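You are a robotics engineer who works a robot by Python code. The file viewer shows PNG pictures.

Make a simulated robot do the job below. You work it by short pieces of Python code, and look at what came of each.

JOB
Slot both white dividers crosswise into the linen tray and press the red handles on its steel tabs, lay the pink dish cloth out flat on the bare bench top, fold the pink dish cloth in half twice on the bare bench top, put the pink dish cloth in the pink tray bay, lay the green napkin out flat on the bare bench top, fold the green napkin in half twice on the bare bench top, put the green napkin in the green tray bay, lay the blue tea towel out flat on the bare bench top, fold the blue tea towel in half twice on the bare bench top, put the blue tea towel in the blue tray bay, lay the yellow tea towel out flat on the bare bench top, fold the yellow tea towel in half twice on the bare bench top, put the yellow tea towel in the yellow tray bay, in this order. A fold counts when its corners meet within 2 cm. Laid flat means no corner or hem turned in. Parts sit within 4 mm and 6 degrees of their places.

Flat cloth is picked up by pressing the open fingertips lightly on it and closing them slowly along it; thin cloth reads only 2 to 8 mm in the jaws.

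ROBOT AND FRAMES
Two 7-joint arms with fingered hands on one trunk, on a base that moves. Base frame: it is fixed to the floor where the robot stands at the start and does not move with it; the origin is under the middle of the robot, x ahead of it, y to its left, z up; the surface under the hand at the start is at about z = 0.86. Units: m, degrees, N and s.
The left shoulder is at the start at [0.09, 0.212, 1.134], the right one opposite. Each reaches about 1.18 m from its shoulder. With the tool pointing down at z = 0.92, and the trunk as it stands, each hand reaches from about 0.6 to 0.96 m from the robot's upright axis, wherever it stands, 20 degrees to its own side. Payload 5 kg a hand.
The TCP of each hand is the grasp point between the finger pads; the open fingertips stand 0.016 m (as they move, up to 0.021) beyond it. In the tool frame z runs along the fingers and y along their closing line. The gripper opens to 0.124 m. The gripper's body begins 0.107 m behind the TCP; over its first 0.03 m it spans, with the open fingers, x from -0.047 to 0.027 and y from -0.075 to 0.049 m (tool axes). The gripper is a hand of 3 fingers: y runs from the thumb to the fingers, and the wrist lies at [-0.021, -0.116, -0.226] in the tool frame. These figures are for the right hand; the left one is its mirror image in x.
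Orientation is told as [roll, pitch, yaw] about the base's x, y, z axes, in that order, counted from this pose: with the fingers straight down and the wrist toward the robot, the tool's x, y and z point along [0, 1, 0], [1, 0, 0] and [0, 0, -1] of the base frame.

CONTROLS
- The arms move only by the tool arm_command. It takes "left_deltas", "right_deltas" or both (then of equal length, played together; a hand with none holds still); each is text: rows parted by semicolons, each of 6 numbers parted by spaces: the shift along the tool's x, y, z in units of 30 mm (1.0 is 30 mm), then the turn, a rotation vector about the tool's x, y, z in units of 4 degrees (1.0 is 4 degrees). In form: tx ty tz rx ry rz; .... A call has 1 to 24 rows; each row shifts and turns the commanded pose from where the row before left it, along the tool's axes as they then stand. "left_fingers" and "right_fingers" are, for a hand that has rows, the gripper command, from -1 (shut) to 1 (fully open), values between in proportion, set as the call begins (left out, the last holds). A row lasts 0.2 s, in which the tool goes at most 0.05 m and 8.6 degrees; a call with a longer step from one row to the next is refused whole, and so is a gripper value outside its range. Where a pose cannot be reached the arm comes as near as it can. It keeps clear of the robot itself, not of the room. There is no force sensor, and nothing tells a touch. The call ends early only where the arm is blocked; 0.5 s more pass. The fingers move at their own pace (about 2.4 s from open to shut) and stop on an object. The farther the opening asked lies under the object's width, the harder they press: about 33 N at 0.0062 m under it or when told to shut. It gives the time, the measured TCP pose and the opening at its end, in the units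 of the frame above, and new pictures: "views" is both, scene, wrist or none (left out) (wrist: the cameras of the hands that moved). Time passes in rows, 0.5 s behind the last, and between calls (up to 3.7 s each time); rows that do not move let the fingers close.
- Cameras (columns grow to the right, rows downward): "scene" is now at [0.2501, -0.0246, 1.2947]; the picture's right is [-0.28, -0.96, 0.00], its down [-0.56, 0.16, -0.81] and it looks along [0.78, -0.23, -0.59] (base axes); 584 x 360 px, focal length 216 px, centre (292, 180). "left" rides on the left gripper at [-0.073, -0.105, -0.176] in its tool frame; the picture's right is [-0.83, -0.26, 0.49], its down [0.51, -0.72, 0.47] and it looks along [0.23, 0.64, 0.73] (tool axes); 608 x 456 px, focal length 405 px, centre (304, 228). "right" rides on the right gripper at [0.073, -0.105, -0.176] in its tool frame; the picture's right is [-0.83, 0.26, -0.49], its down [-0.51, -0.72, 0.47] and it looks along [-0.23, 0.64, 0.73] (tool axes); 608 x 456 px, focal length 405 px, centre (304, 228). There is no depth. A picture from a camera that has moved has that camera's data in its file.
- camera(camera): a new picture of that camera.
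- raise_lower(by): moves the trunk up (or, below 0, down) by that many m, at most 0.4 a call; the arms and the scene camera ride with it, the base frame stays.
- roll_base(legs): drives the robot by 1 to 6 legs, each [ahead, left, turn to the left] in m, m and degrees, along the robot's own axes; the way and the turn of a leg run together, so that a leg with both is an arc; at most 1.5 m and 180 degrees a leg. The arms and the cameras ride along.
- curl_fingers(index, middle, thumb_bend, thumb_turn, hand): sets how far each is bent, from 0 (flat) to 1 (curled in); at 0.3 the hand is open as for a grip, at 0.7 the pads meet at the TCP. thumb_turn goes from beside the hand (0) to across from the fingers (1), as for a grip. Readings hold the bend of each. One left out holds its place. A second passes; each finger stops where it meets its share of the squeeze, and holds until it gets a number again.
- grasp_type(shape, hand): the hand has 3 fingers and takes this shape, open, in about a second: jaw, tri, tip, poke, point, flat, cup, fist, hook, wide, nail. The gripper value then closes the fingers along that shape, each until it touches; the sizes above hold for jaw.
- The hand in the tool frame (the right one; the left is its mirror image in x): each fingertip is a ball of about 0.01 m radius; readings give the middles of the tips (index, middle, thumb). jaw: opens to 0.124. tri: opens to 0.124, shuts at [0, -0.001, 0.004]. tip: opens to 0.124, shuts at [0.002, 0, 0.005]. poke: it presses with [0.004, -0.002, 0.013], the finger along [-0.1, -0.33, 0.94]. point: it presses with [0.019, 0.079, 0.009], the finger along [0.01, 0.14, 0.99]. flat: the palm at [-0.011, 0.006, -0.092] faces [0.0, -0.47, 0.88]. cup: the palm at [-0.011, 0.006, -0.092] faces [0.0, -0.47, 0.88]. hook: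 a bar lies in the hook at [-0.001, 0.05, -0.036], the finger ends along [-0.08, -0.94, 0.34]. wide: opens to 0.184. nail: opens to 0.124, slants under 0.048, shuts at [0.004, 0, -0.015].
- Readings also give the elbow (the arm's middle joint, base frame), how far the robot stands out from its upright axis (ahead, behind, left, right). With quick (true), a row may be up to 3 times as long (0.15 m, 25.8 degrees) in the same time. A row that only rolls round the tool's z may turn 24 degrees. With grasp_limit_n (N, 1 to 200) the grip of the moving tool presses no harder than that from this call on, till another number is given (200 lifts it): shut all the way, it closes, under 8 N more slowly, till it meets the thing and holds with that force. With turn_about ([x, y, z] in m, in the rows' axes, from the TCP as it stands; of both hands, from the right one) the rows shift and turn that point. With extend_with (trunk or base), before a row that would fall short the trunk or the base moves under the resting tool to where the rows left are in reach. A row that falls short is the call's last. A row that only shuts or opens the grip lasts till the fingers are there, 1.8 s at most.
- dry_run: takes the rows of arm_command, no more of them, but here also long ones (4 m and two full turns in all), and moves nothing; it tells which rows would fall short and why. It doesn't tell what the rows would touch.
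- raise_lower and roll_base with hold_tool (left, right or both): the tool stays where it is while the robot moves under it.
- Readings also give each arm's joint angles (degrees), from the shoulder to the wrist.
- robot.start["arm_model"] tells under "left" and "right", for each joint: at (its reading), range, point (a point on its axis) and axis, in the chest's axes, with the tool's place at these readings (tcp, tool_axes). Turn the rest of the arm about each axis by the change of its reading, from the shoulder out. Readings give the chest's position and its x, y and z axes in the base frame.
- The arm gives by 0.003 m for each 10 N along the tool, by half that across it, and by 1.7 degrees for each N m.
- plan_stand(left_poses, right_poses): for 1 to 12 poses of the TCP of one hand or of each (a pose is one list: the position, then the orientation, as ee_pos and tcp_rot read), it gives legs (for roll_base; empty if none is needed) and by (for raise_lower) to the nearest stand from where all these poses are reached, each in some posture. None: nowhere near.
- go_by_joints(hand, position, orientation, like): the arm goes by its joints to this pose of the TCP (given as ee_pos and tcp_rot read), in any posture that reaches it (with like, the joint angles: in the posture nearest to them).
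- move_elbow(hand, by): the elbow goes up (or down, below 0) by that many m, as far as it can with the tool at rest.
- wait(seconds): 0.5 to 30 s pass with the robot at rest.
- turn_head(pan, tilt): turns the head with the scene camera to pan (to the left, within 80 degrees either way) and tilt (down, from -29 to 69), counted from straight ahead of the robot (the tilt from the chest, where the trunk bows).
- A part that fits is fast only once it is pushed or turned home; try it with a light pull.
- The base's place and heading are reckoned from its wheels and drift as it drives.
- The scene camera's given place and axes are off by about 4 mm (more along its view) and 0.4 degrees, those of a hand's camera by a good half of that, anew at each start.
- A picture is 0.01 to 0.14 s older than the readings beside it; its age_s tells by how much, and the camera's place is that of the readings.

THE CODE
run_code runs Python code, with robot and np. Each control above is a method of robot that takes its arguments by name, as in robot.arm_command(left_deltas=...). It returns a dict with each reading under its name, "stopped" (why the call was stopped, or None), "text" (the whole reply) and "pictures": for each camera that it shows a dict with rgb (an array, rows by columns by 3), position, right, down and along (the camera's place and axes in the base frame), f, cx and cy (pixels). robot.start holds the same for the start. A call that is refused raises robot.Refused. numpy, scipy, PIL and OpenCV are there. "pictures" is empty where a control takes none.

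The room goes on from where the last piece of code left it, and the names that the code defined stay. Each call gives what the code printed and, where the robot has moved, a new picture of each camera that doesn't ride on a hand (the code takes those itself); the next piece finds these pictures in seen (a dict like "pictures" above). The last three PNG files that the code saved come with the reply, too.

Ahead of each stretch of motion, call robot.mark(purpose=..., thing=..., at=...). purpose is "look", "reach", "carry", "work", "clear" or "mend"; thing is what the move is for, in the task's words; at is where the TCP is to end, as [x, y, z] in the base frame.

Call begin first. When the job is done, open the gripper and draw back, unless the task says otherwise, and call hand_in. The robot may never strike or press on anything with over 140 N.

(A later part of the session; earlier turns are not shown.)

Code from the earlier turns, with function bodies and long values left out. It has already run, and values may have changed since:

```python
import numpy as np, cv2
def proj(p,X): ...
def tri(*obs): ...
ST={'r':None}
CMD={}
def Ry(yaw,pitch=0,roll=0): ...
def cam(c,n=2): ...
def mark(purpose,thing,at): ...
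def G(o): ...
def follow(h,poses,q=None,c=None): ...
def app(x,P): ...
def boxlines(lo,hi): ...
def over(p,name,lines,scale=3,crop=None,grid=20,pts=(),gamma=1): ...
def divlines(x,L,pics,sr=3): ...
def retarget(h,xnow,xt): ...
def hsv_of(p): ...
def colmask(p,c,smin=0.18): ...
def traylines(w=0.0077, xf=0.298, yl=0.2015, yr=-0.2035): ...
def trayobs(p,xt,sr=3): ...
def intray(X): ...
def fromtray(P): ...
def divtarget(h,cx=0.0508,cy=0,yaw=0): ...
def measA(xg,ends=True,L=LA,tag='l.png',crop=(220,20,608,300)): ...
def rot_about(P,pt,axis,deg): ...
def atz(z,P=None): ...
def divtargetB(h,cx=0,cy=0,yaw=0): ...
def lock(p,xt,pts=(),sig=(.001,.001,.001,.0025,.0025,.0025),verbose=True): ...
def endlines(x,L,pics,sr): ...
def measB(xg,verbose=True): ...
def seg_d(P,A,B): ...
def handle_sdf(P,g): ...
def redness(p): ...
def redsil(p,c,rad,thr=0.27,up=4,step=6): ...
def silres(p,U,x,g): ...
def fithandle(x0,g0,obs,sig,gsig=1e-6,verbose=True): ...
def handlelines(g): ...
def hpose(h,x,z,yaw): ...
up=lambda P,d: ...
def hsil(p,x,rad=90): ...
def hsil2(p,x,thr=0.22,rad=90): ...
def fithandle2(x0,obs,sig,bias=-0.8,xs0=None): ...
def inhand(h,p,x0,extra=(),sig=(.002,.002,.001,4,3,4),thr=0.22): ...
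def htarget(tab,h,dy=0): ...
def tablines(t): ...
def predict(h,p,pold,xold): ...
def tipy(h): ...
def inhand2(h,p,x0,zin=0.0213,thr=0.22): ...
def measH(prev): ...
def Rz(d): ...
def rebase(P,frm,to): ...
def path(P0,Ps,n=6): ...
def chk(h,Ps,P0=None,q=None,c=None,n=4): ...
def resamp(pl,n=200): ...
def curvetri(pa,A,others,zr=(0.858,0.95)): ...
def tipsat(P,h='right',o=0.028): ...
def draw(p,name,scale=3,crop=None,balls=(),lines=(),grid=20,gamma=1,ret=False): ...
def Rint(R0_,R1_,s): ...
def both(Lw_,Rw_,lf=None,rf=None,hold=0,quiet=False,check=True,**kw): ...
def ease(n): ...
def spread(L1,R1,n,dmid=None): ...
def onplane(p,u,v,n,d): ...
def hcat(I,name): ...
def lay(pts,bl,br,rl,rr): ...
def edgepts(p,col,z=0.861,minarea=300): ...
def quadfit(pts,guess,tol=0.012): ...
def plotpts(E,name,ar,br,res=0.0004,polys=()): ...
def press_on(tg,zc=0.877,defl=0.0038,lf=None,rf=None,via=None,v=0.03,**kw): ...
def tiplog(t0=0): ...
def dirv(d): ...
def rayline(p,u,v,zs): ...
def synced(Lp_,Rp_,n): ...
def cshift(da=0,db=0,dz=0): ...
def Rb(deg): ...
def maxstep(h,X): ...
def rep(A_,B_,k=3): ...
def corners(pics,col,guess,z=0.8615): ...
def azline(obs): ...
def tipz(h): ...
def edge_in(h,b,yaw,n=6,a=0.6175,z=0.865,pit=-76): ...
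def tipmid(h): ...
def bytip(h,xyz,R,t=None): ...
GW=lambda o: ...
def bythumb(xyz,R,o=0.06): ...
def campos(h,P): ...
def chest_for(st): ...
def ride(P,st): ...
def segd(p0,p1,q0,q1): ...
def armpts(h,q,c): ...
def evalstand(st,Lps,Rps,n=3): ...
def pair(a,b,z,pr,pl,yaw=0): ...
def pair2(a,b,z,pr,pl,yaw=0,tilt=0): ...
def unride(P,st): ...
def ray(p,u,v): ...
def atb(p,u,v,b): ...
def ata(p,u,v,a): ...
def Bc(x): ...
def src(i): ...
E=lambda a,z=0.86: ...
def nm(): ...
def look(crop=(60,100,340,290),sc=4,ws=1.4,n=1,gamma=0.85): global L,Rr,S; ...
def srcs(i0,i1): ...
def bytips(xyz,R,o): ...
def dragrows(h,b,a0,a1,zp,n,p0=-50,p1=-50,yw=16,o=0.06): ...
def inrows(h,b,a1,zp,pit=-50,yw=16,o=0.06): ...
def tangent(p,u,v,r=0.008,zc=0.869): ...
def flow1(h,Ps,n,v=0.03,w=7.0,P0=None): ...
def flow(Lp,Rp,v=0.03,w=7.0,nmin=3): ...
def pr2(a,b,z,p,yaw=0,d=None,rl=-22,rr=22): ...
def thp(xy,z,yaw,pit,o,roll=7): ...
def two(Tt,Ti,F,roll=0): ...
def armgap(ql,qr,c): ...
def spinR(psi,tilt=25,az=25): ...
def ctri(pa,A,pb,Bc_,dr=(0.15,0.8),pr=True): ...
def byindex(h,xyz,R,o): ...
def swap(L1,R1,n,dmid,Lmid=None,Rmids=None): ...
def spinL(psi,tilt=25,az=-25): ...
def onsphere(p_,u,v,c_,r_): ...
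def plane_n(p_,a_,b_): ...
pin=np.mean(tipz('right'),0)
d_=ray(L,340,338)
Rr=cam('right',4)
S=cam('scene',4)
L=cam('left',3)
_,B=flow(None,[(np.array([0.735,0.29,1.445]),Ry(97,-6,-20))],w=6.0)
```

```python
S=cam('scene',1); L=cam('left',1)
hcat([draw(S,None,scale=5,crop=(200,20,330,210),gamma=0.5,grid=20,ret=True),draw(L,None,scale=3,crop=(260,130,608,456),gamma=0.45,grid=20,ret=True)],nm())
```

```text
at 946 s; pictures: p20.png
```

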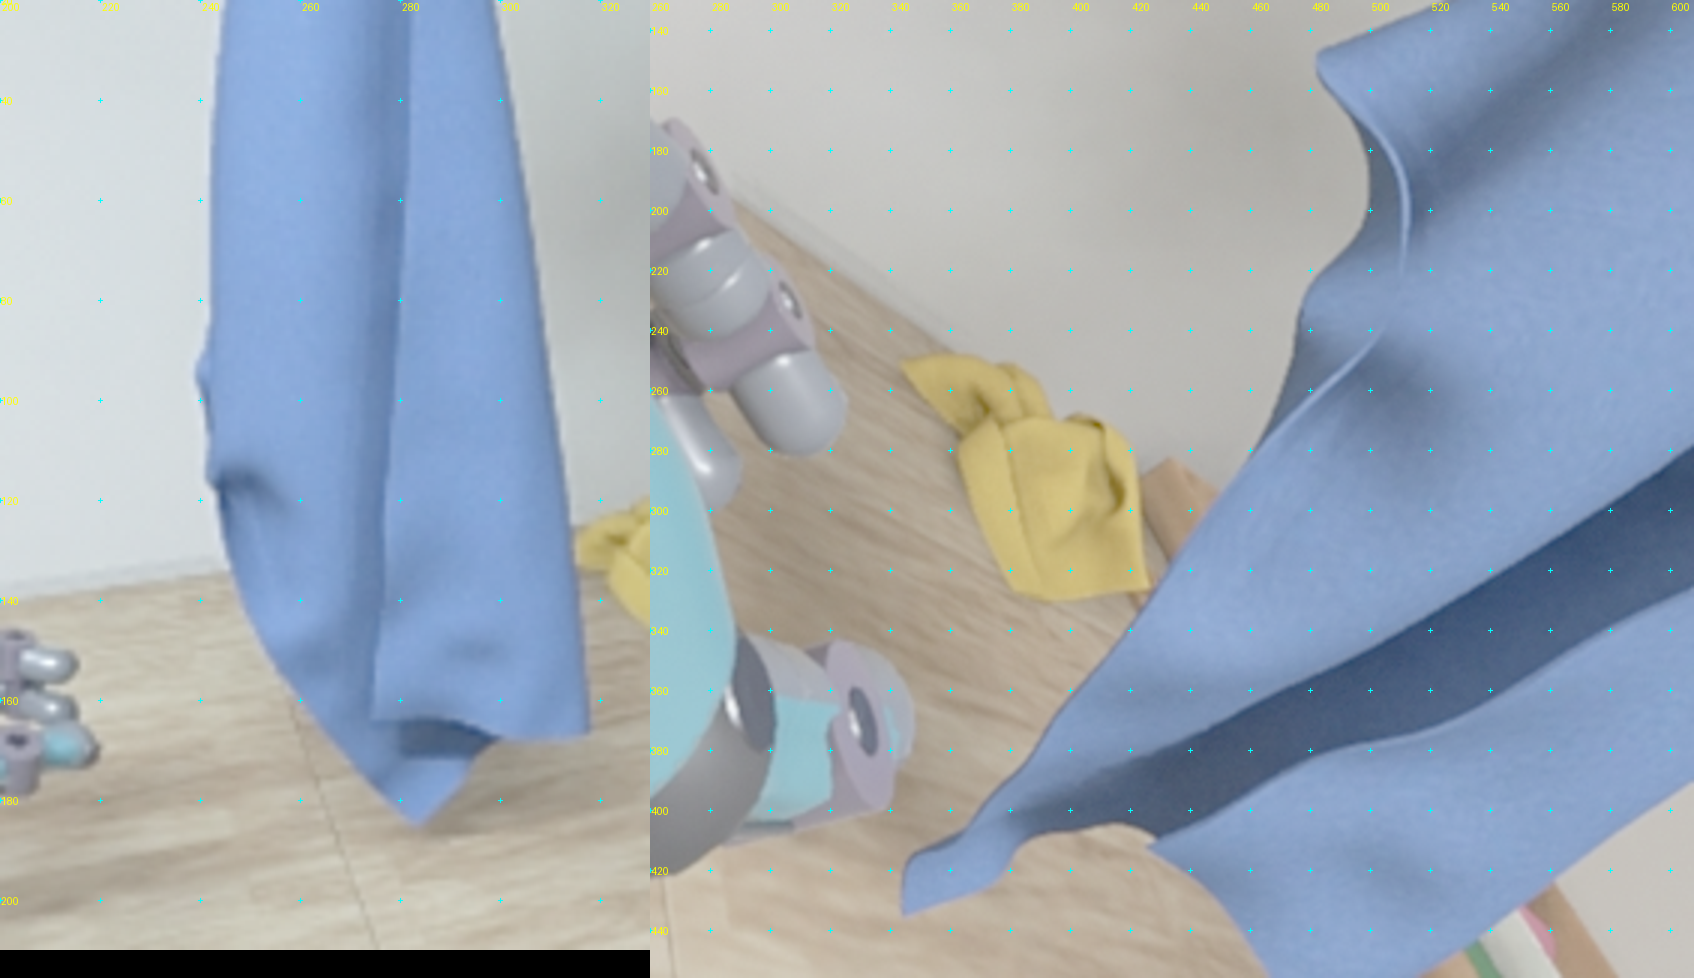

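```python
S=cam('scene',2); L=cam('left',2); S159,L159=S,L
pin=np.mean(tipz('right'),0)
C2,res=tri((S,274.5,163.6),(L,425,412.3)); print(np.round(C2,4),res,np.linalg.norm(C2-pin))
print('C3',tri((S,283.5,184.5),(L,344,435)))
print('up hem'); Hu=ctri(L,[(440,404),(460,391),(480,381),(520,372),(560,349)],S,[(274.5,163.6),(274.8,155),(276,145),(277,130),(278,110),(280,80)])
print('bottom'); Hb=ctri(L,[(440,421),(453,435),(466,455)],S,[(274.5,163.6),(283,163.7),(291,164.5),(298,167),(306,167.6),(317.5,166.3)])
print('back hem'); Hk=ctri(L,[(365,407),(385,384),(400,363),(430,326),(462,280),(500,246)],S,[(283.5,184.5),(272,174),(262,164),(252,150),(246,135),(243,118),(241,113)])
print('back bottom'); Hq=ctri(L,[(378,421),(390,408),(415,404)],S,[(283.5,184.5),(290,178),(295,171),(299,167)])
hcat([draw(S,None,scale=9,crop=(235,100,325,195),gamma=0.45,grid=10,ret=True),draw(L,None,scale=4,crop=(330,250,580,456),gamma=0.45,grid=20,ret=True)],nm())
```

```text
[0.6885 0.3104 1.0158] [array([ 0. , -0.3]), array([-0.6,  0.9])] 0.43149835160743116
C3 (array([0.7171, 0.2828, 0.9232]), [array([ 0. , -0.1]), array([-0.2,  0.3])])
up hem
(440, 404) [0.689 0.309 1.029] 0.2
(460, 391) [0.691 0.306 1.046] 0.2
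(480, 381) [0.692 0.304 1.061] 0.1
(520, 372) [0.685 0.303 1.087] 0.0
(560, 349) [0.686 0.299 1.116] 0.2
bottom
(440, 421) [0.686 0.293 1.017] 1.4
(453, 435) [0.673 0.294 1.022] 0.6
(466, 455) [0.666 0.268 1.015] 0.1
back hem
(365, 407) [0.712 0.317 0.974] 0.1
(385, 384) [0.707 0.339 1.009] 0.1
(400, 363) [0.709 0.35  1.031] 0.1
(430, 326) [0.712 0.363 1.066] 0.0
(462, 280) [0.724 0.368 1.1  ] 0.1
(500, 246) [0.727 0.37  1.131] 0.1
back bottom
(378, 421) [0.725 0.254 0.945] 0.0
(390, 408) [0.738 0.237 0.952] 0.0
(415, 404) [0.731 0.232 0.976] 3.7
at 946 s; pictures: p21.png
```

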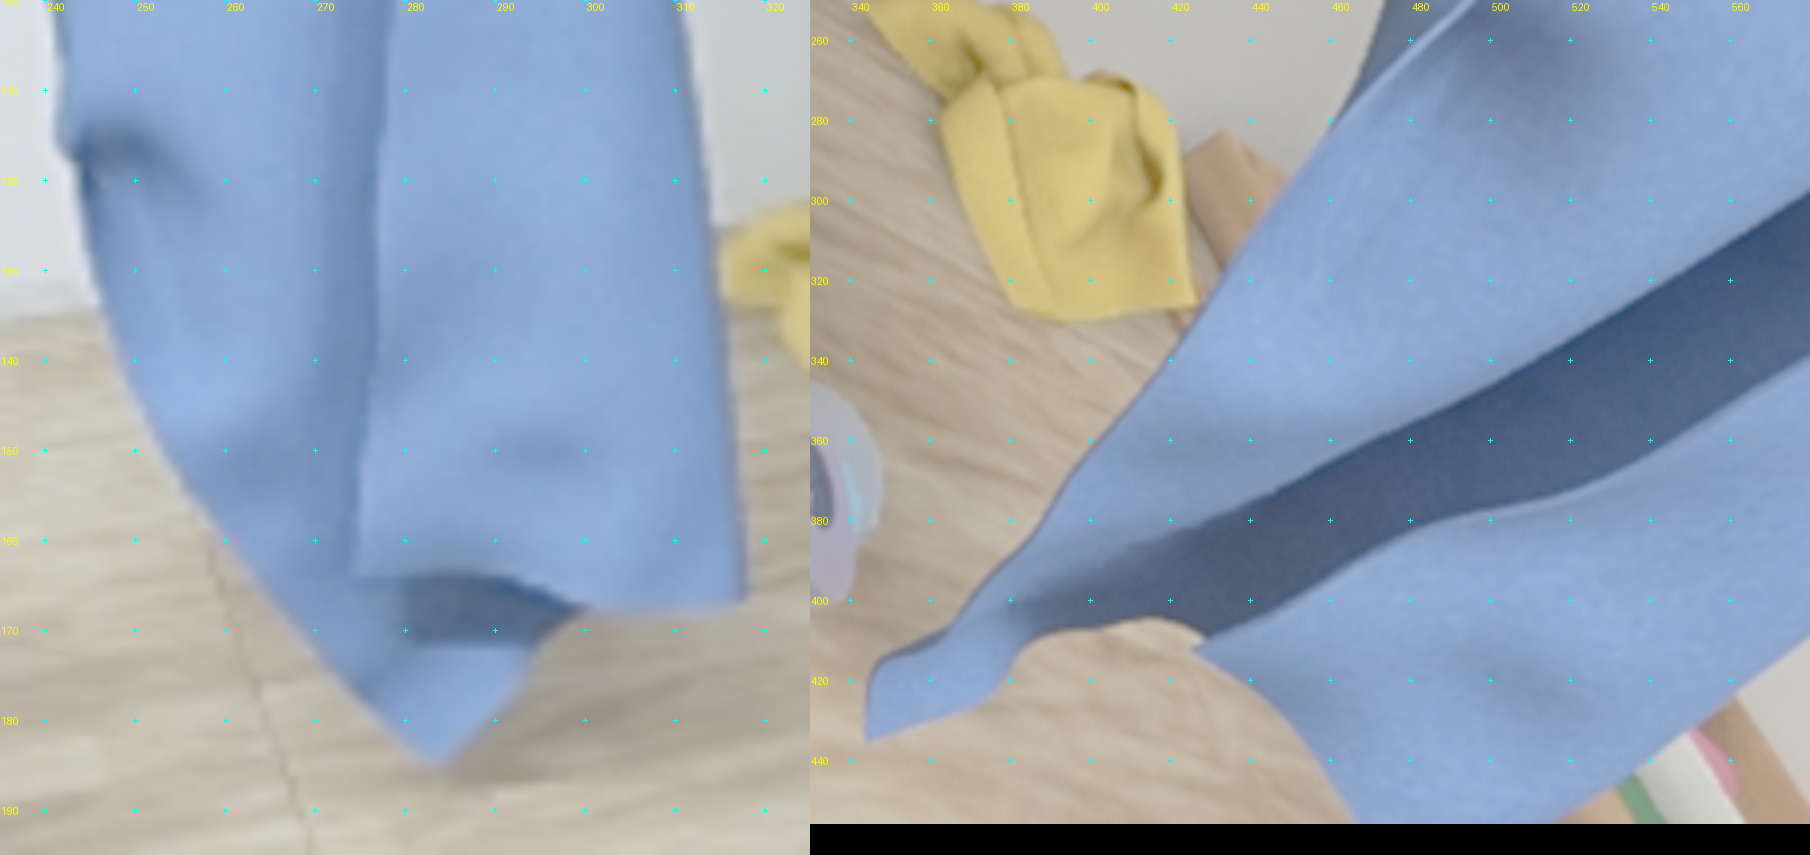

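```python
o=0.032
Lp=[byindex('left',x,Ry(y_,-2,-80),o) for x,y_ in [((0.684,0.40,1.047),14),((0.691,0.352,1.047),16),((0.702,0.326,1.047),16)]]
A,_=flow(Lp,None,v=0.018); rep(A,None,20)
mark('reach','blue tea towel',[0.681,0.292,1.038])
r=both(A,None,lf=GW(o),hold=1)
L=cam('left',2); S=cam('scene',3); print(np.round(tipz('left'),4).tolist())
hcat([draw(S,None,scale=8,crop=(220,100,325,195),gamma=0.55,grid=10,ret=True),draw(L,None,scale=3.5,crop=(240,180,520,440),gamma=0.5,grid=20,ret=True,balls=[np.r_[C2,0.002]])],nm())
```

```text
left step (np.float64(0.017), np.float64(1.5)) [[95, 60, -66, 127, 24, -25, 135], [89, 41, -63, 131, 7, -50, 142]] e 0.0001
t 948.8 stopped: None base [-0.0145  0.4204 -0.1   ] chest z 1.1446
  left [0.6739 0.3258 1.0366] [-79.8  -1.9  15.9] open 0.0306 elb [0.4  0.92 0.93] q [ 89  42 -64 131   7 -50 143] err [-1.6  0.7 -1.5]
  right [0.7375 0.2884 1.447 ] [-20.1  -6.   96.7] open 0.0 elb [ 0.45 -0.02  1.32] q [147  32 -57  66 117 -96 -49] err [ 2.5 -1.6  2. ]
[[0.6994, 0.3273, 1.0446], [0.6998, 0.3305, 1.0213], [0.6483, 0.3144, 1.035]]
at 951 s; pictures: scene, p22.png
```

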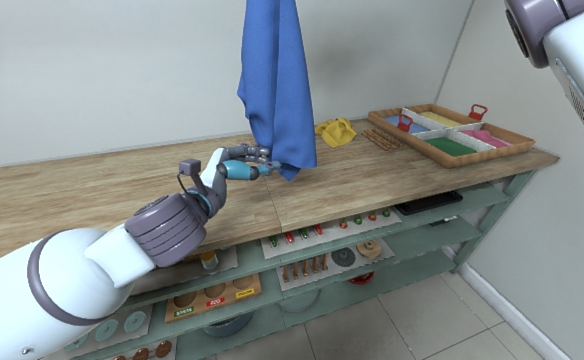

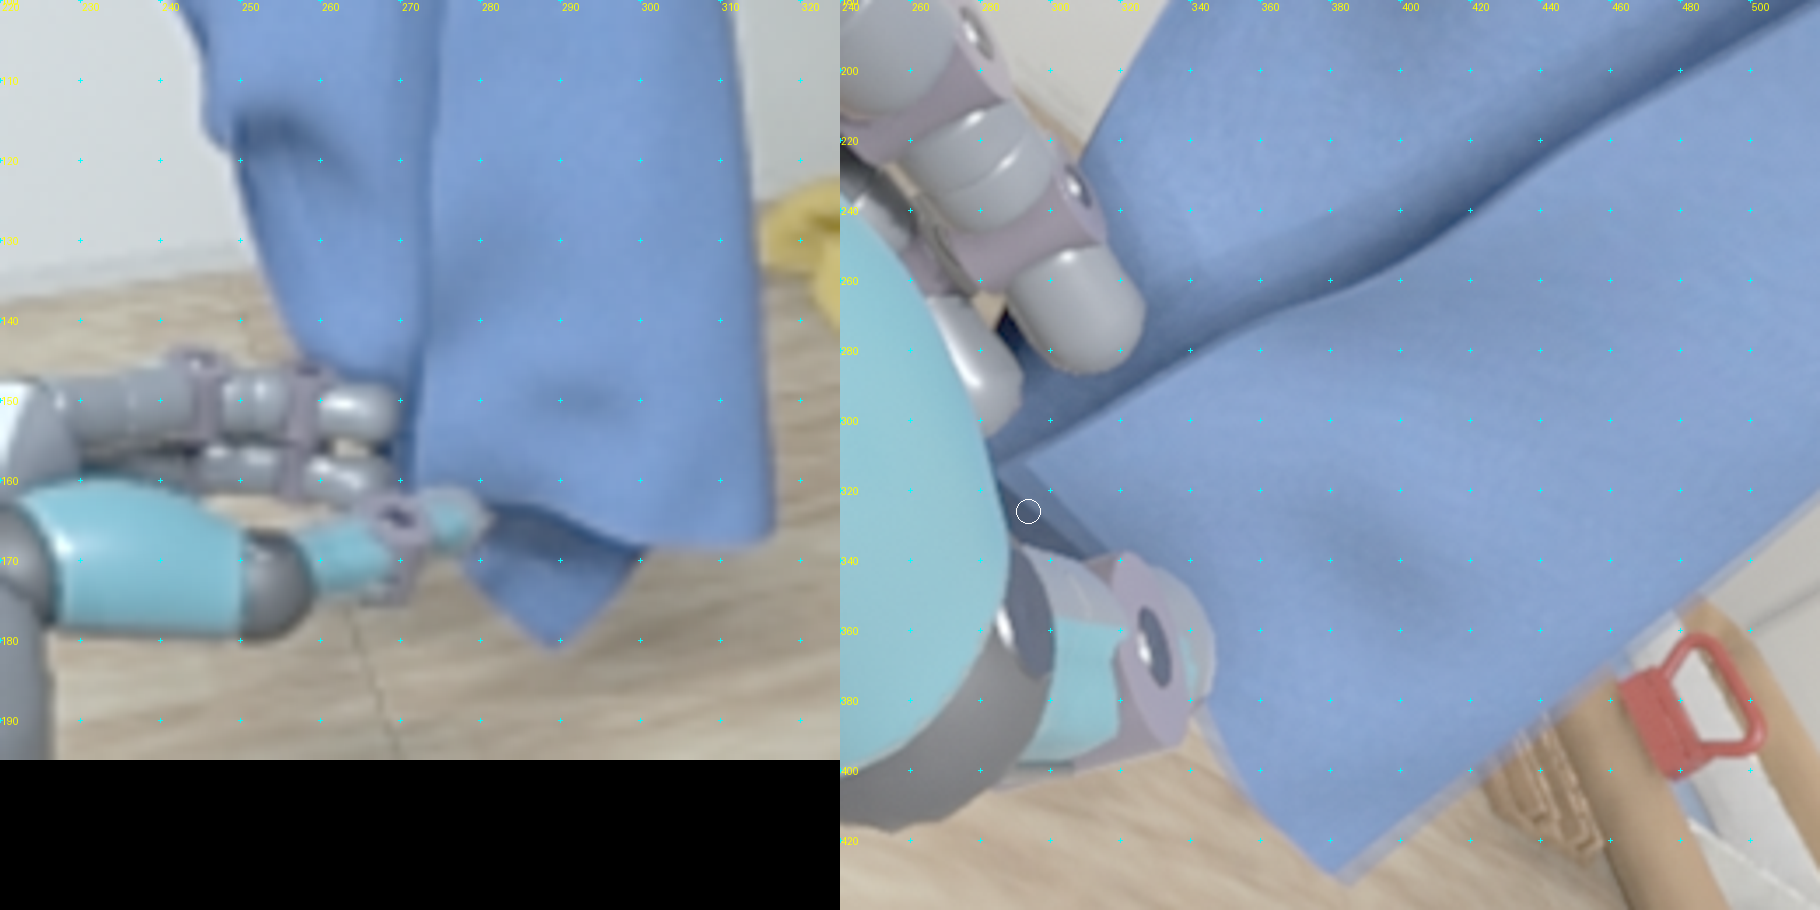

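```python
A=[byindex('left',x,Ry(16,-2,-80),o) for x in [(0.696,0.329,1.049),(0.686,0.331,1.052),(0.677,0.330,1.055),(0.674,0.328,1.056),(0.674,0.328,1.056),(0.678,0.327,1.056),(0.688,0.327,1.055),(0.699,0.327,1.053),(0.706,0.326,1.052)]]
r=both(A,None,hold=1)
L=cam('left',2); S=cam('scene',3); print(np.round(tipz('left'),4).tolist())
hcat([draw(S,None,scale=8,crop=(220,100,325,195),gamma=0.55,grid=10,ret=True),draw(L,None,scale=3.5,crop=(240,180,520,440),gamma=0.5,grid=20,ret=True,balls=[np.r_[C2,0.002]])],nm())
```

```text
t 952.9 stopped: None base [-0.0145  0.4204 -0.1   ] chest z 1.1458
  left [0.6764 0.3262 1.0431] [-79.8  -1.9  15.8] open 0.0306 elb [0.4  0.93 0.94] q [ 90  42 -64 131   8 -50 142] err [-3.1  1.  -0. ]
  right [0.7372 0.2887 1.4473] [-20.1  -6.   96.7] open 0.0 elb [ 0.46 -0.02  1.32] q [147  32 -57  66 117 -96 -49] err [ 2.2 -1.3  2.3]
[[0.7019, 0.3276, 1.0511], [0.7023, 0.3308, 1.0278], [0.6508, 0.3148, 1.0415]]
at 955 s; pictures: scene, p23.png
```

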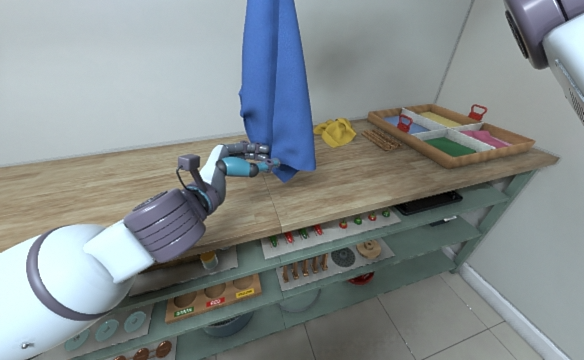

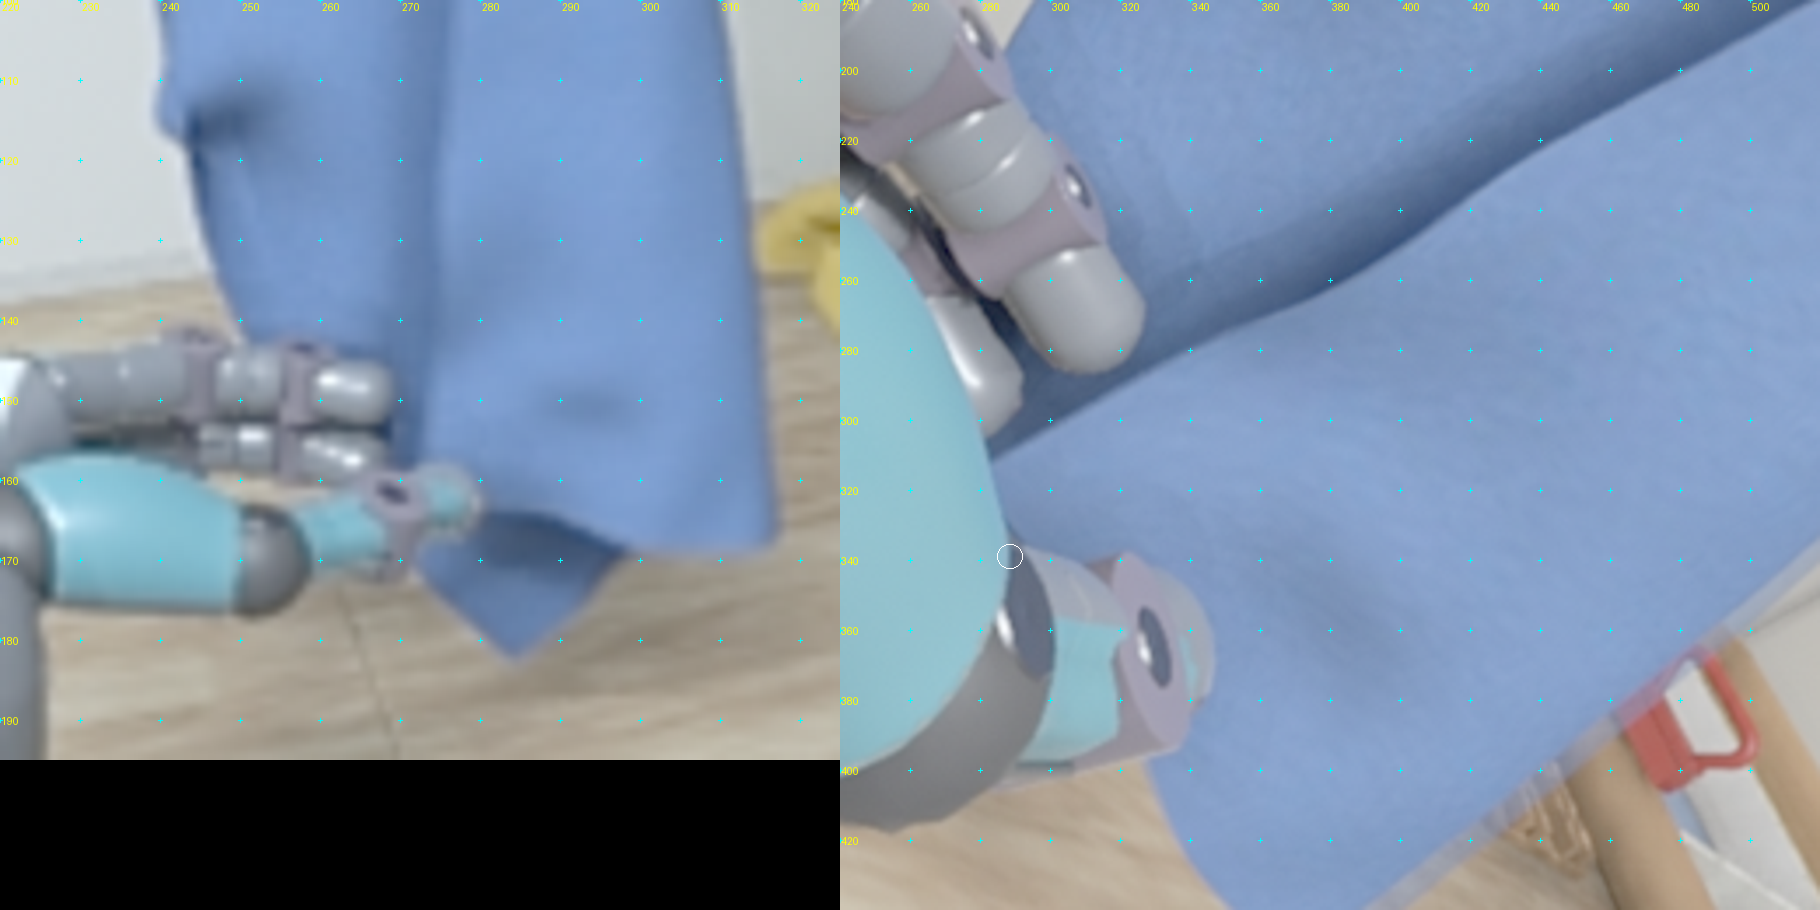

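```python
L=cam('left',2); S=cam('scene',2)
Hu=ctri(L,[(290,308),(310,296),(340,279),(380,263)],S,[(272.2,163),(272.6,156),(273,148),(273.7,140),(274.5,125),(275.5,110)])
hcat([draw(S,None,scale=8,crop=(245,130,325,195),gamma=0.55,grid=10,ret=True,lines=[Hu]),draw(L,None,scale=3.5,crop=(240,220,440,400),gamma=0.5,grid=20,ret=True,lines=[Hu])],nm())
```

```text
(290, 308) [0.711 0.31  1.019] 0.0
(310, 296) [0.71  0.309 1.035] 0.1
(340, 279) [0.709 0.306 1.057] 0.1
(380, 263) [0.701 0.305 1.083] 0.0
at 956 s; pictures: p24.png
```

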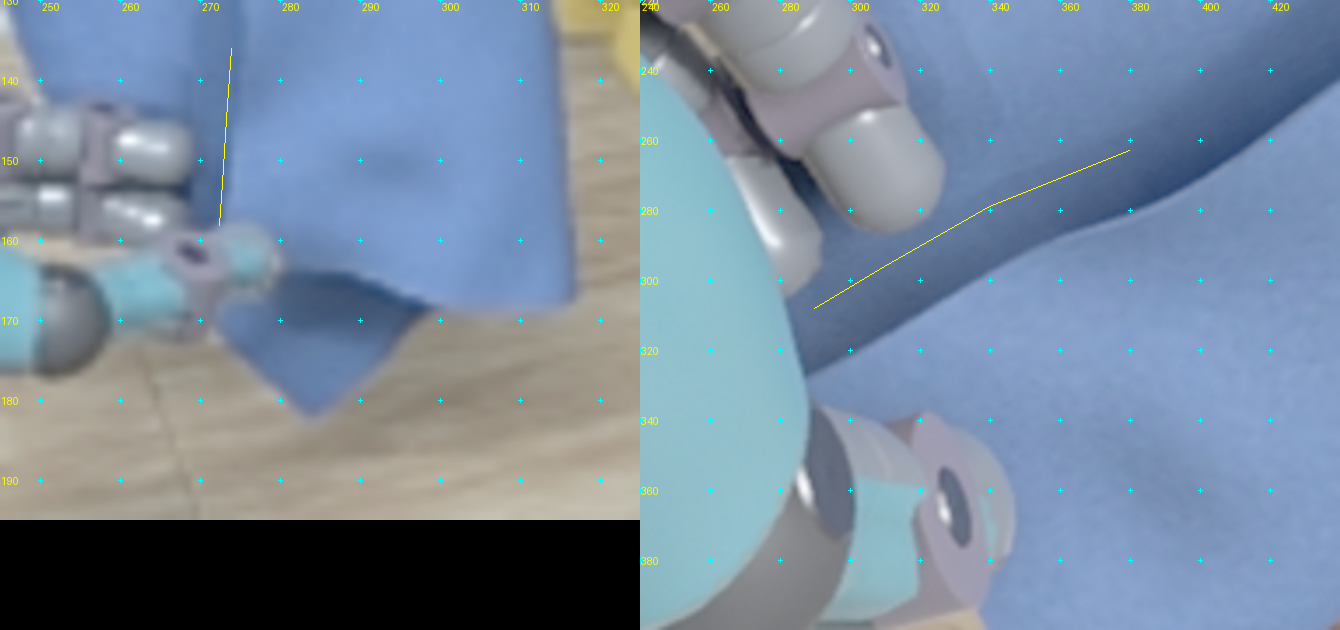

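```python
L=cam('left',1); S=cam('scene',1)
Hu2=ctri(L,[(290,326),(310,315),(340,296),(380,279)],S,[(273.5,163),(273.8,156),(274,148),(274.7,140),(275.5,125),(276.5,110)])
hcat([draw(S,None,scale=8,crop=(245,130,325,195),gamma=0.55,grid=10,ret=True,lines=[Hu2]),draw(L,None,scale=3.5,crop=(240,220,440,400),gamma=0.5,grid=20,ret=True,lines=[Hu,Hu2])],nm())
```

```text
(290, 326) [0.697 0.311 1.018] 0.1
(310, 315) [0.695 0.31  1.033] 0.1
(340, 296) [0.695 0.308 1.055] 0.1
(380, 279) [0.69  0.306 1.08 ] 0.1
at 956 s; pictures: p25.png
```

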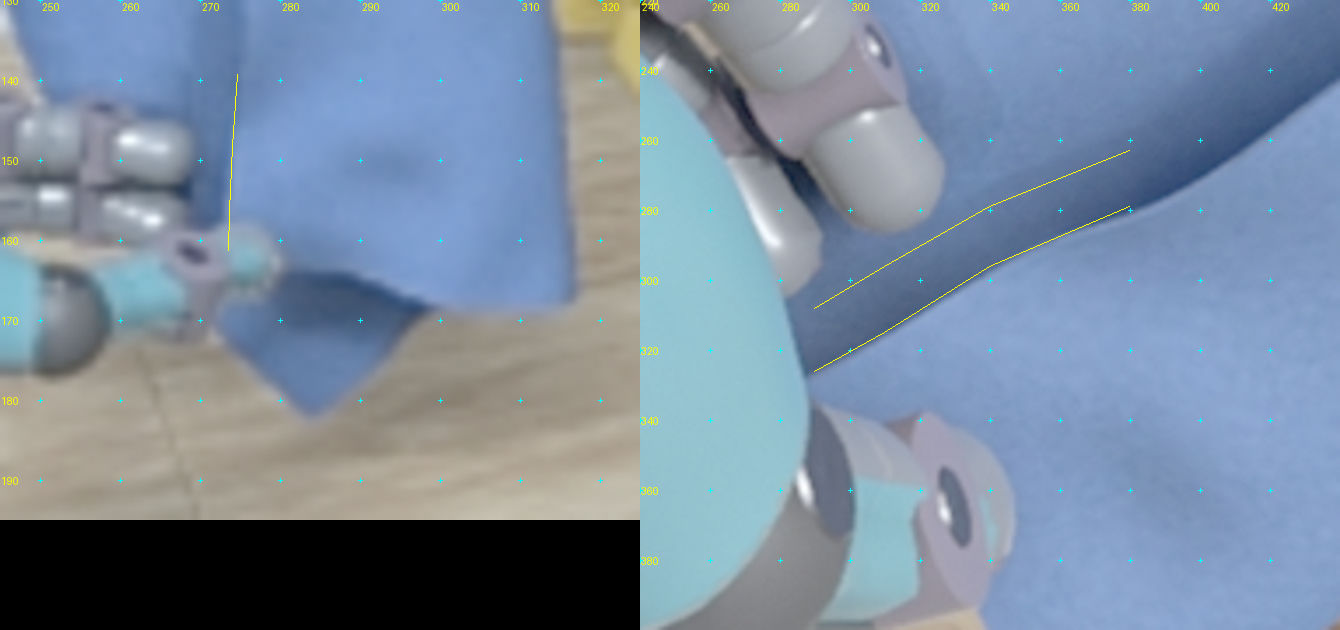

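```python
A=[byindex('left',x,Ry(y_,-2,-80),o) for x,y_ in [((0.711,0.325,1.052),18),((0.716,0.320,1.051),20),((0.718,0.310,1.050),20),((0.717,0.299,1.049),16),((0.714,0.291,1.048),11),((0.712,0.288,1.048),8)]]
r=both(A,None,hold=2)
L=cam('left',1); S=cam('scene',2); print(np.round(tipz('left'),4).tolist())
hcat([draw(S,None,scale=8,crop=(220,100,325,195),gamma=0.55,grid=10,ret=True,balls=tipz('left')),draw(L,None,scale=3.5,crop=(240,180,520,440),gamma=0.5,grid=20,ret=True)],nm())
```

```text
t 958.2 stopped: None base [-0.0146  0.4203 -0.1   ] chest z 1.1458
  left [0.6843 0.2897 1.0389] [-79.9  -1.8   8.1] open 0.0306 elb [0.42 0.91 0.95] q [ 93  40 -66 126  13 -41 139] err [-1.3 -1.2 -0.2]
  right [0.7369 0.2887 1.4472] [-20.1  -6.   96.7] open 0.0 elb [ 0.46 -0.02  1.32] q [147  32 -57  67 117 -96 -49] err [ 1.9 -1.3  2.2]
[[0.7098, 0.2877, 1.0468], [0.7105, 0.2908, 1.0236], [0.6584, 0.2817, 1.0375]]
at 960 s; pictures: scene, p26.png
```

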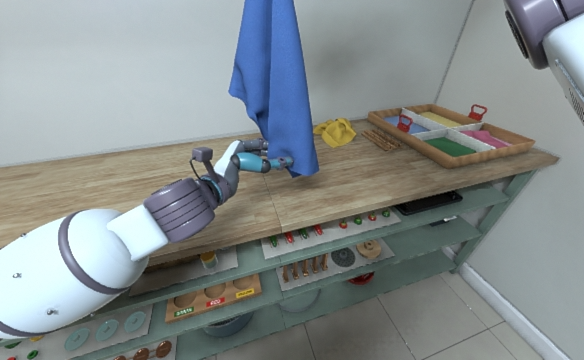

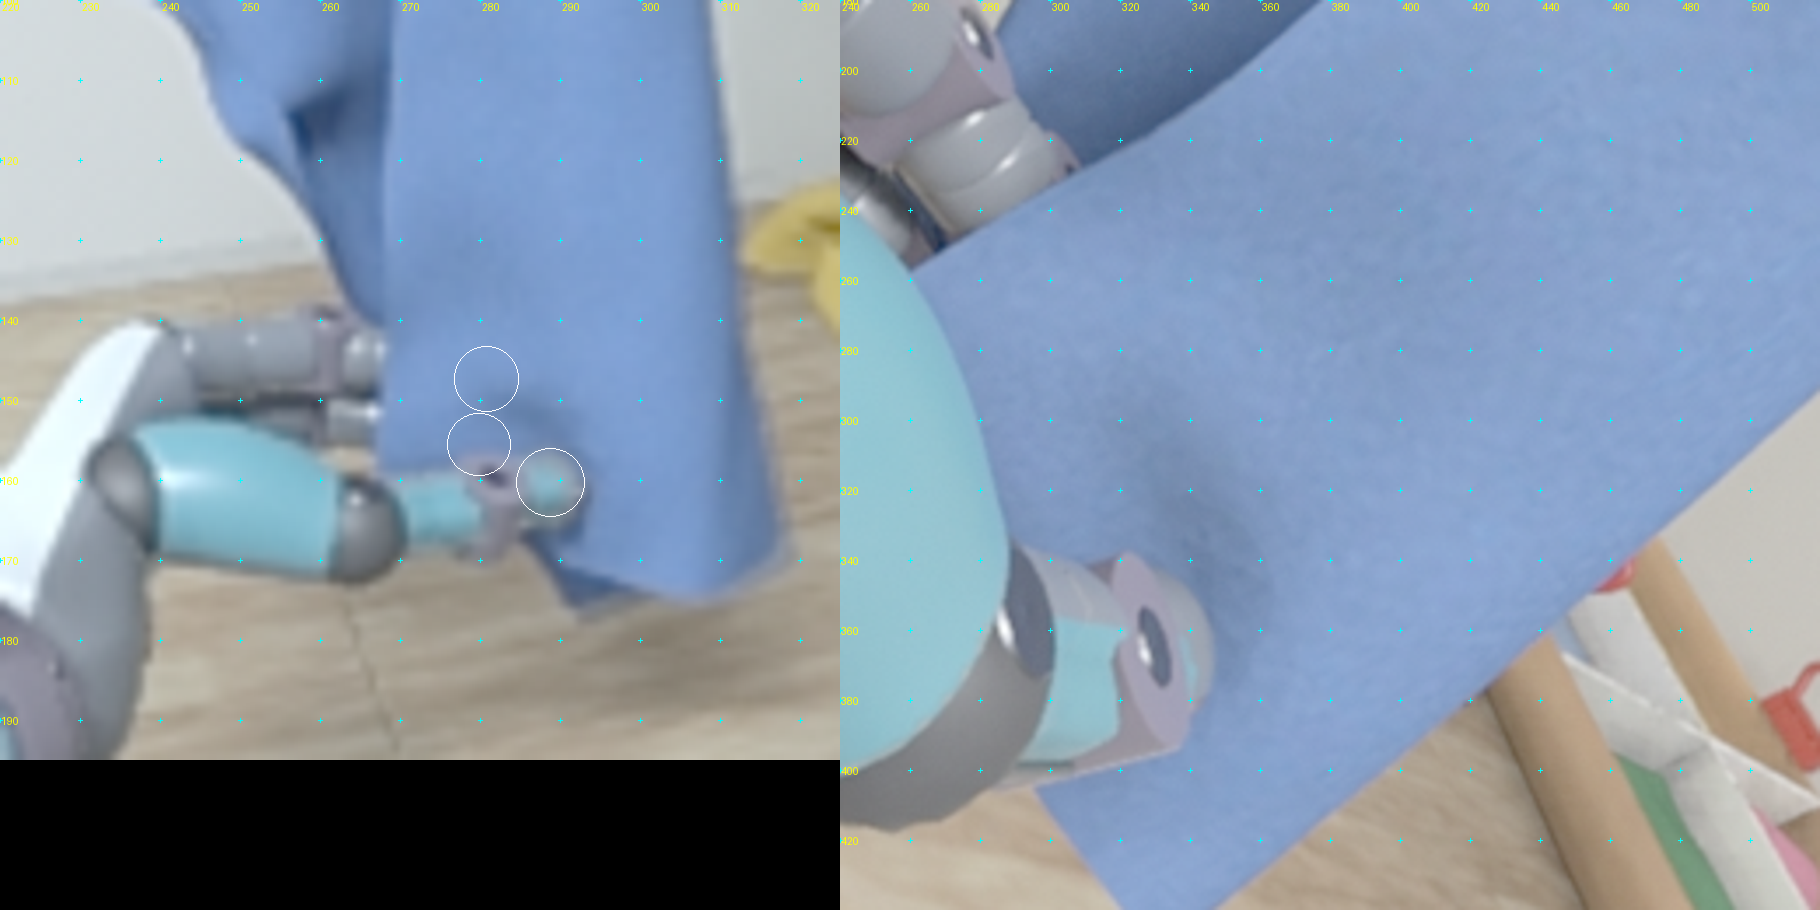

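```python
A=[byindex('left',x,Ry(y_,-2,-80),o) for x,y_ in [((0.707,0.290,1.048),8),((0.699,0.294,1.048),8),((0.693,0.297,1.048),8),((0.691,0.298,1.048),8)]]
r=both(A,None,hold=4)
L=cam('left',1); S=cam('scene',2); print(np.round(tipz('left'),4).tolist())
hcat([draw(S,None,scale=8,crop=(220,100,325,195),gamma=0.55,grid=10,ret=True,balls=tipz('left')),draw(L,None,scale=3.5,crop=(240,180,520,440),gamma=0.5,grid=20,ret=True)],nm())
```

```text
t 961.3 stopped: None base [-0.0145  0.4204 -0.1   ] chest z 1.1458
  left [0.6629 0.3013 1.0391] [-79.9  -1.8   8.1] open 0.0306 elb [0.41 0.92 0.94] q [ 91  41 -66 129  12 -42 139] err [-1.7  0.5 -0. ]
  right [0.7373 0.2888 1.4471] [-20.1  -6.   96.7] open 0.0 elb [ 0.46 -0.02  1.32] q [147  32 -57  66 117 -96 -49] err [ 2.3 -1.2  2.1]
[[0.6884, 0.2994, 1.047], [0.6891, 0.3024, 1.0238], [0.637, 0.2933, 1.0377]]
at 963 s; pictures: scene, p27.png
```

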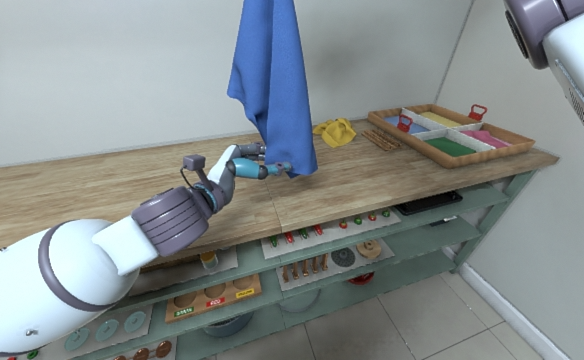

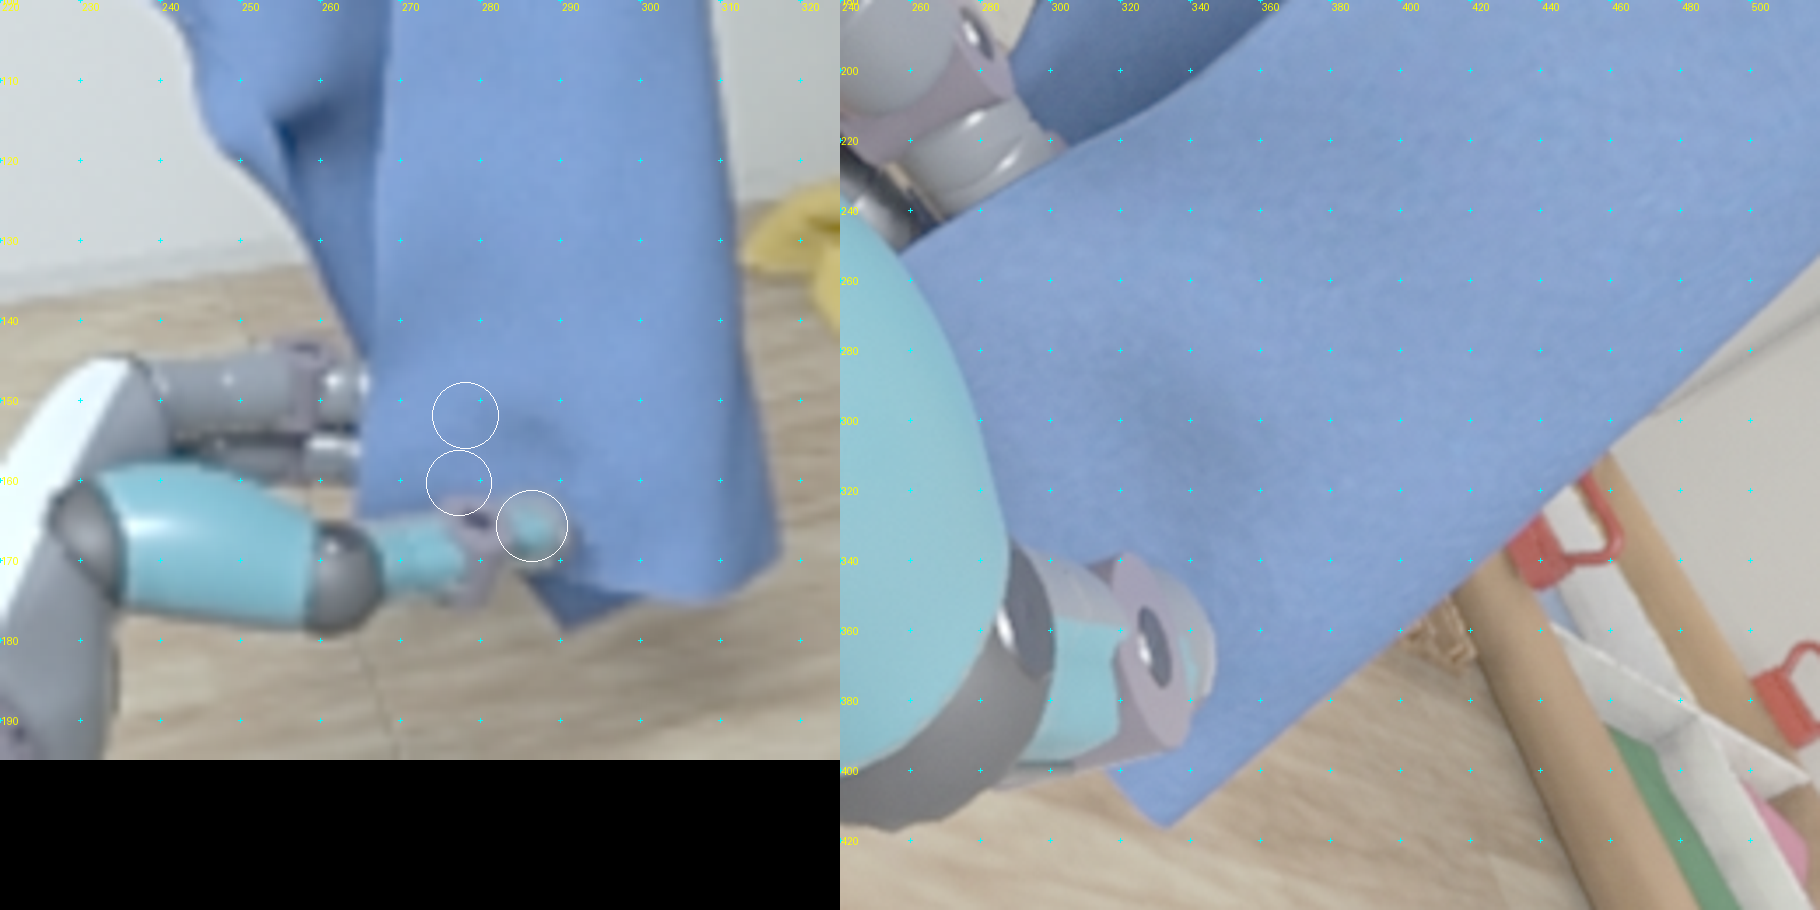

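```python
A=[byindex('left',x,Ry(y_,-2,-80),o) for x,y_ in [((0.684,0.301,1.049),6),((0.674,0.306,1.050),3),((0.665,0.311,1.051),0),((0.661,0.314,1.051),-2)]]
r=both(A,None,hold=4)
L=cam('left',1); S=cam('scene',2); print(np.round(tipz('left'),4).tolist())
hcat([draw(S,None,scale=8,crop=(220,100,325,195),gamma=0.55,grid=10,ret=True,balls=tipz('left')),draw(L,None,scale=3,crop=(220,140,520,440),gamma=0.5,grid=20,ret=True)],nm())
```

```text
t 964.4 stopped: None base [-0.0145  0.4204 -0.1   ] chest z 1.1455
  left [0.6333 0.3213 1.0436] [-79.9  -1.9  -2. ] open 0.0306 elb [0.39 0.97 0.99] q [ 96  48 -70 129  22 -28 135] err [-2.2 -0.1  1.5]
  right [0.7371 0.2889 1.4472] [-20.1  -6.   96.7] open 0.0 elb [ 0.46 -0.02  1.32] q [147  32 -57  66 117 -96 -49] err [ 2.1 -1.1  2.2]
[[0.6581, 0.3149, 1.0516], [0.6593, 0.3177, 1.0283], [0.6064, 0.3179, 1.0422]]
at 965 s; pictures: scene, p28.png
```

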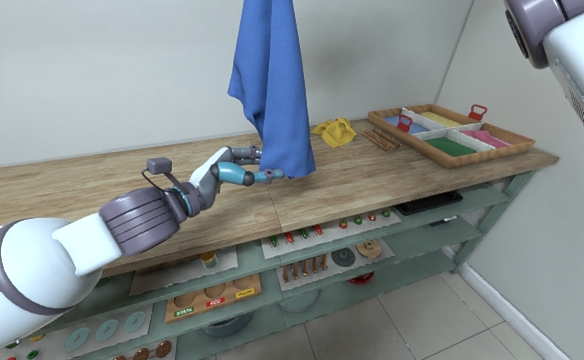

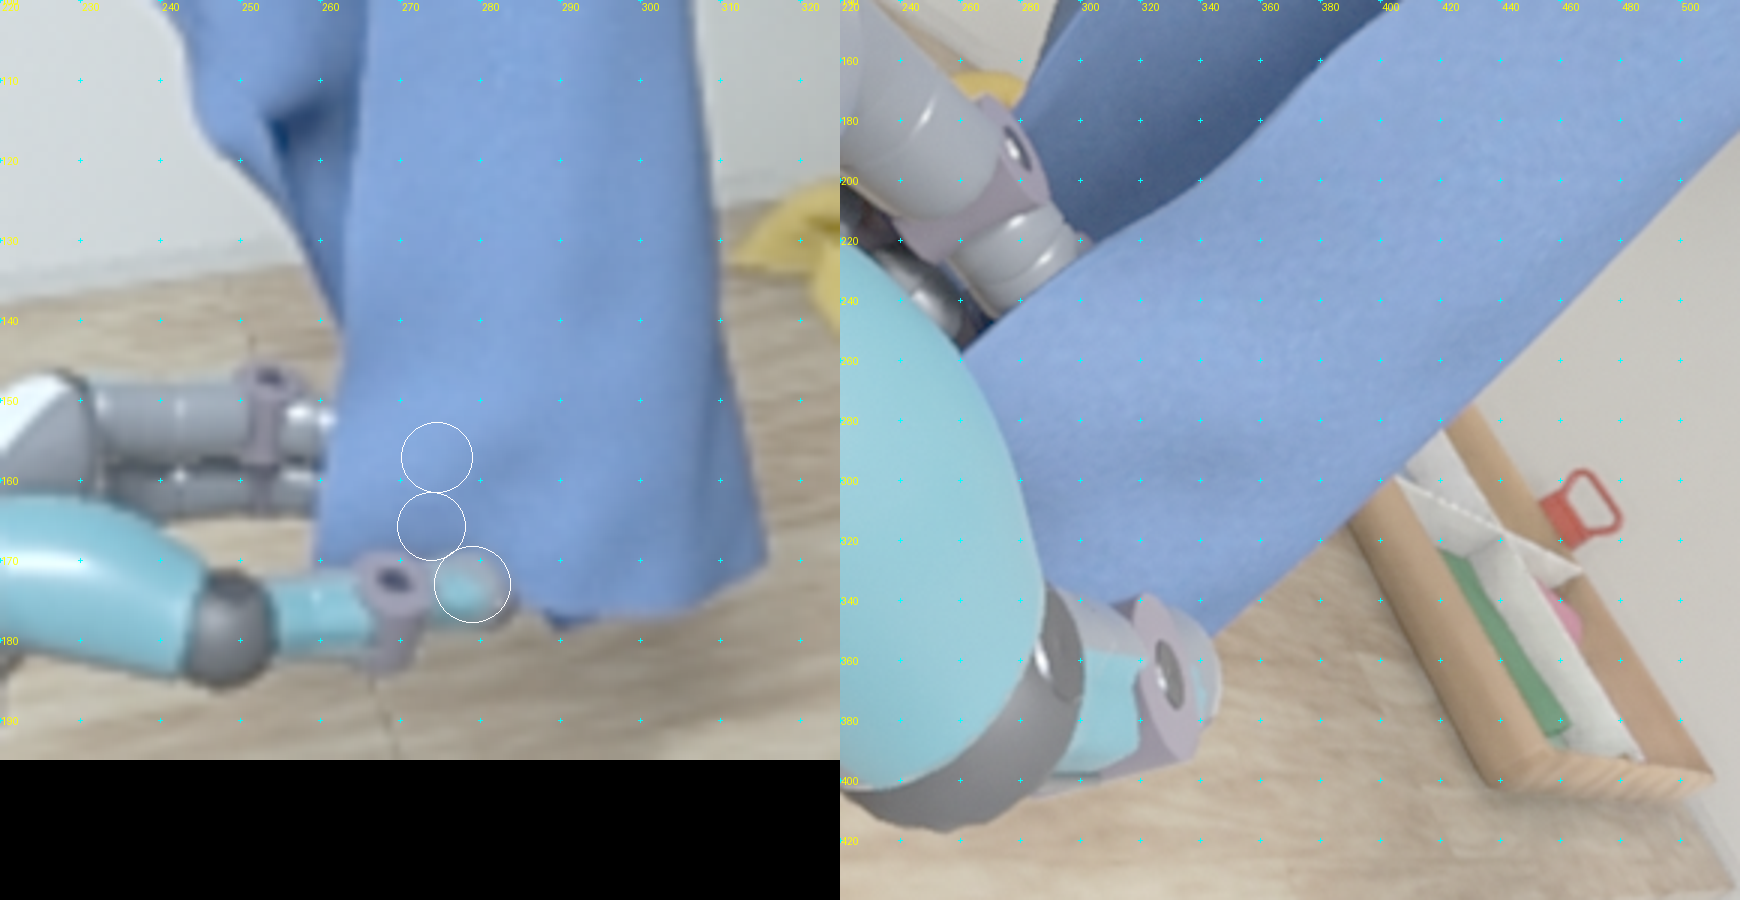

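```python
p,Rq=CMD['left']
r=both([(p+np.array([0.014,0.004,0.001])*s,Rq) for s in (0.3,0.7,1,1,1,1)],None,lf=-1,grasp_limit_n=12,quiet=True)
d0=np.linalg.norm(np.mean(tipz('left'),0)-np.mean(tipz('right'),0)); print(d0,np.linalg.norm(CMD['left'][0]-CMD['right'][0]),ST['r']['left_bend'])
mark('work','blue tea towel',[0.65,0.345,1.19])
dd=0.40
L1=(np.array([0.65,0.345+dd,1.19]),Ry(-10,5,-3)); R1=(np.array([0.65,0.345,1.19]),Ry(10,5,3))
A,B=spread(L1,R1,21,dmid=0.012); rep(A,B,7)
print(min(round(float(np.linalg.norm(campos('left',x)-campos('right',y))),3) for x,y in zip(A,B)))
r=both(A,B,hold=1)
look(crop=(0,40,340,300),sc=4,n=1)
```

```text
0.4155145966148486 0.41240431941181516 [0.68, 0.71, 0.7, 1.0]
left step (np.float64(0.028), np.float64(4.6)) [[101, 51, -73, 127, 27, -25, 132], [143, 68, -105, 127, 86, -27, 78], [157, 72, -101, 117, 101, -64, 46], [164, 68, -101, 110, 98, -81, 35]] e 0.0001
right step (np.float64(0.019), np.float64(5.3)) [[147, 33, -57, 68, 116, -96, -47], [146, 42, -63, 85, 108, -87, -14], [147, 47, -73, 104, 95, -85, 31], [146, 44, -79, 113, 89, -89, 61]] e 0.0001
0.305
t 972.4 stopped: None base [-0.0145  0.4204 -0.1   ] chest z 1.1475
  left [0.6485 0.7458 1.1889] [-3.   4.7 -9.8] open 0.0002 elb [0.26 1.06 1.23] q [151  69 -86 111  94 -86  35] err [-1.5  0.8 -1.1]
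  right [0.6506 0.3435 1.1909] [ 3.2  4.7 10.1] open 0.0 elb [ 0.42 -0.1   1.28] q [145  44 -79 113  88 -89  61] err [ 0.6 -1.5  0.9]
at 974 s; pictures: scene, p29.png, p30.png
```

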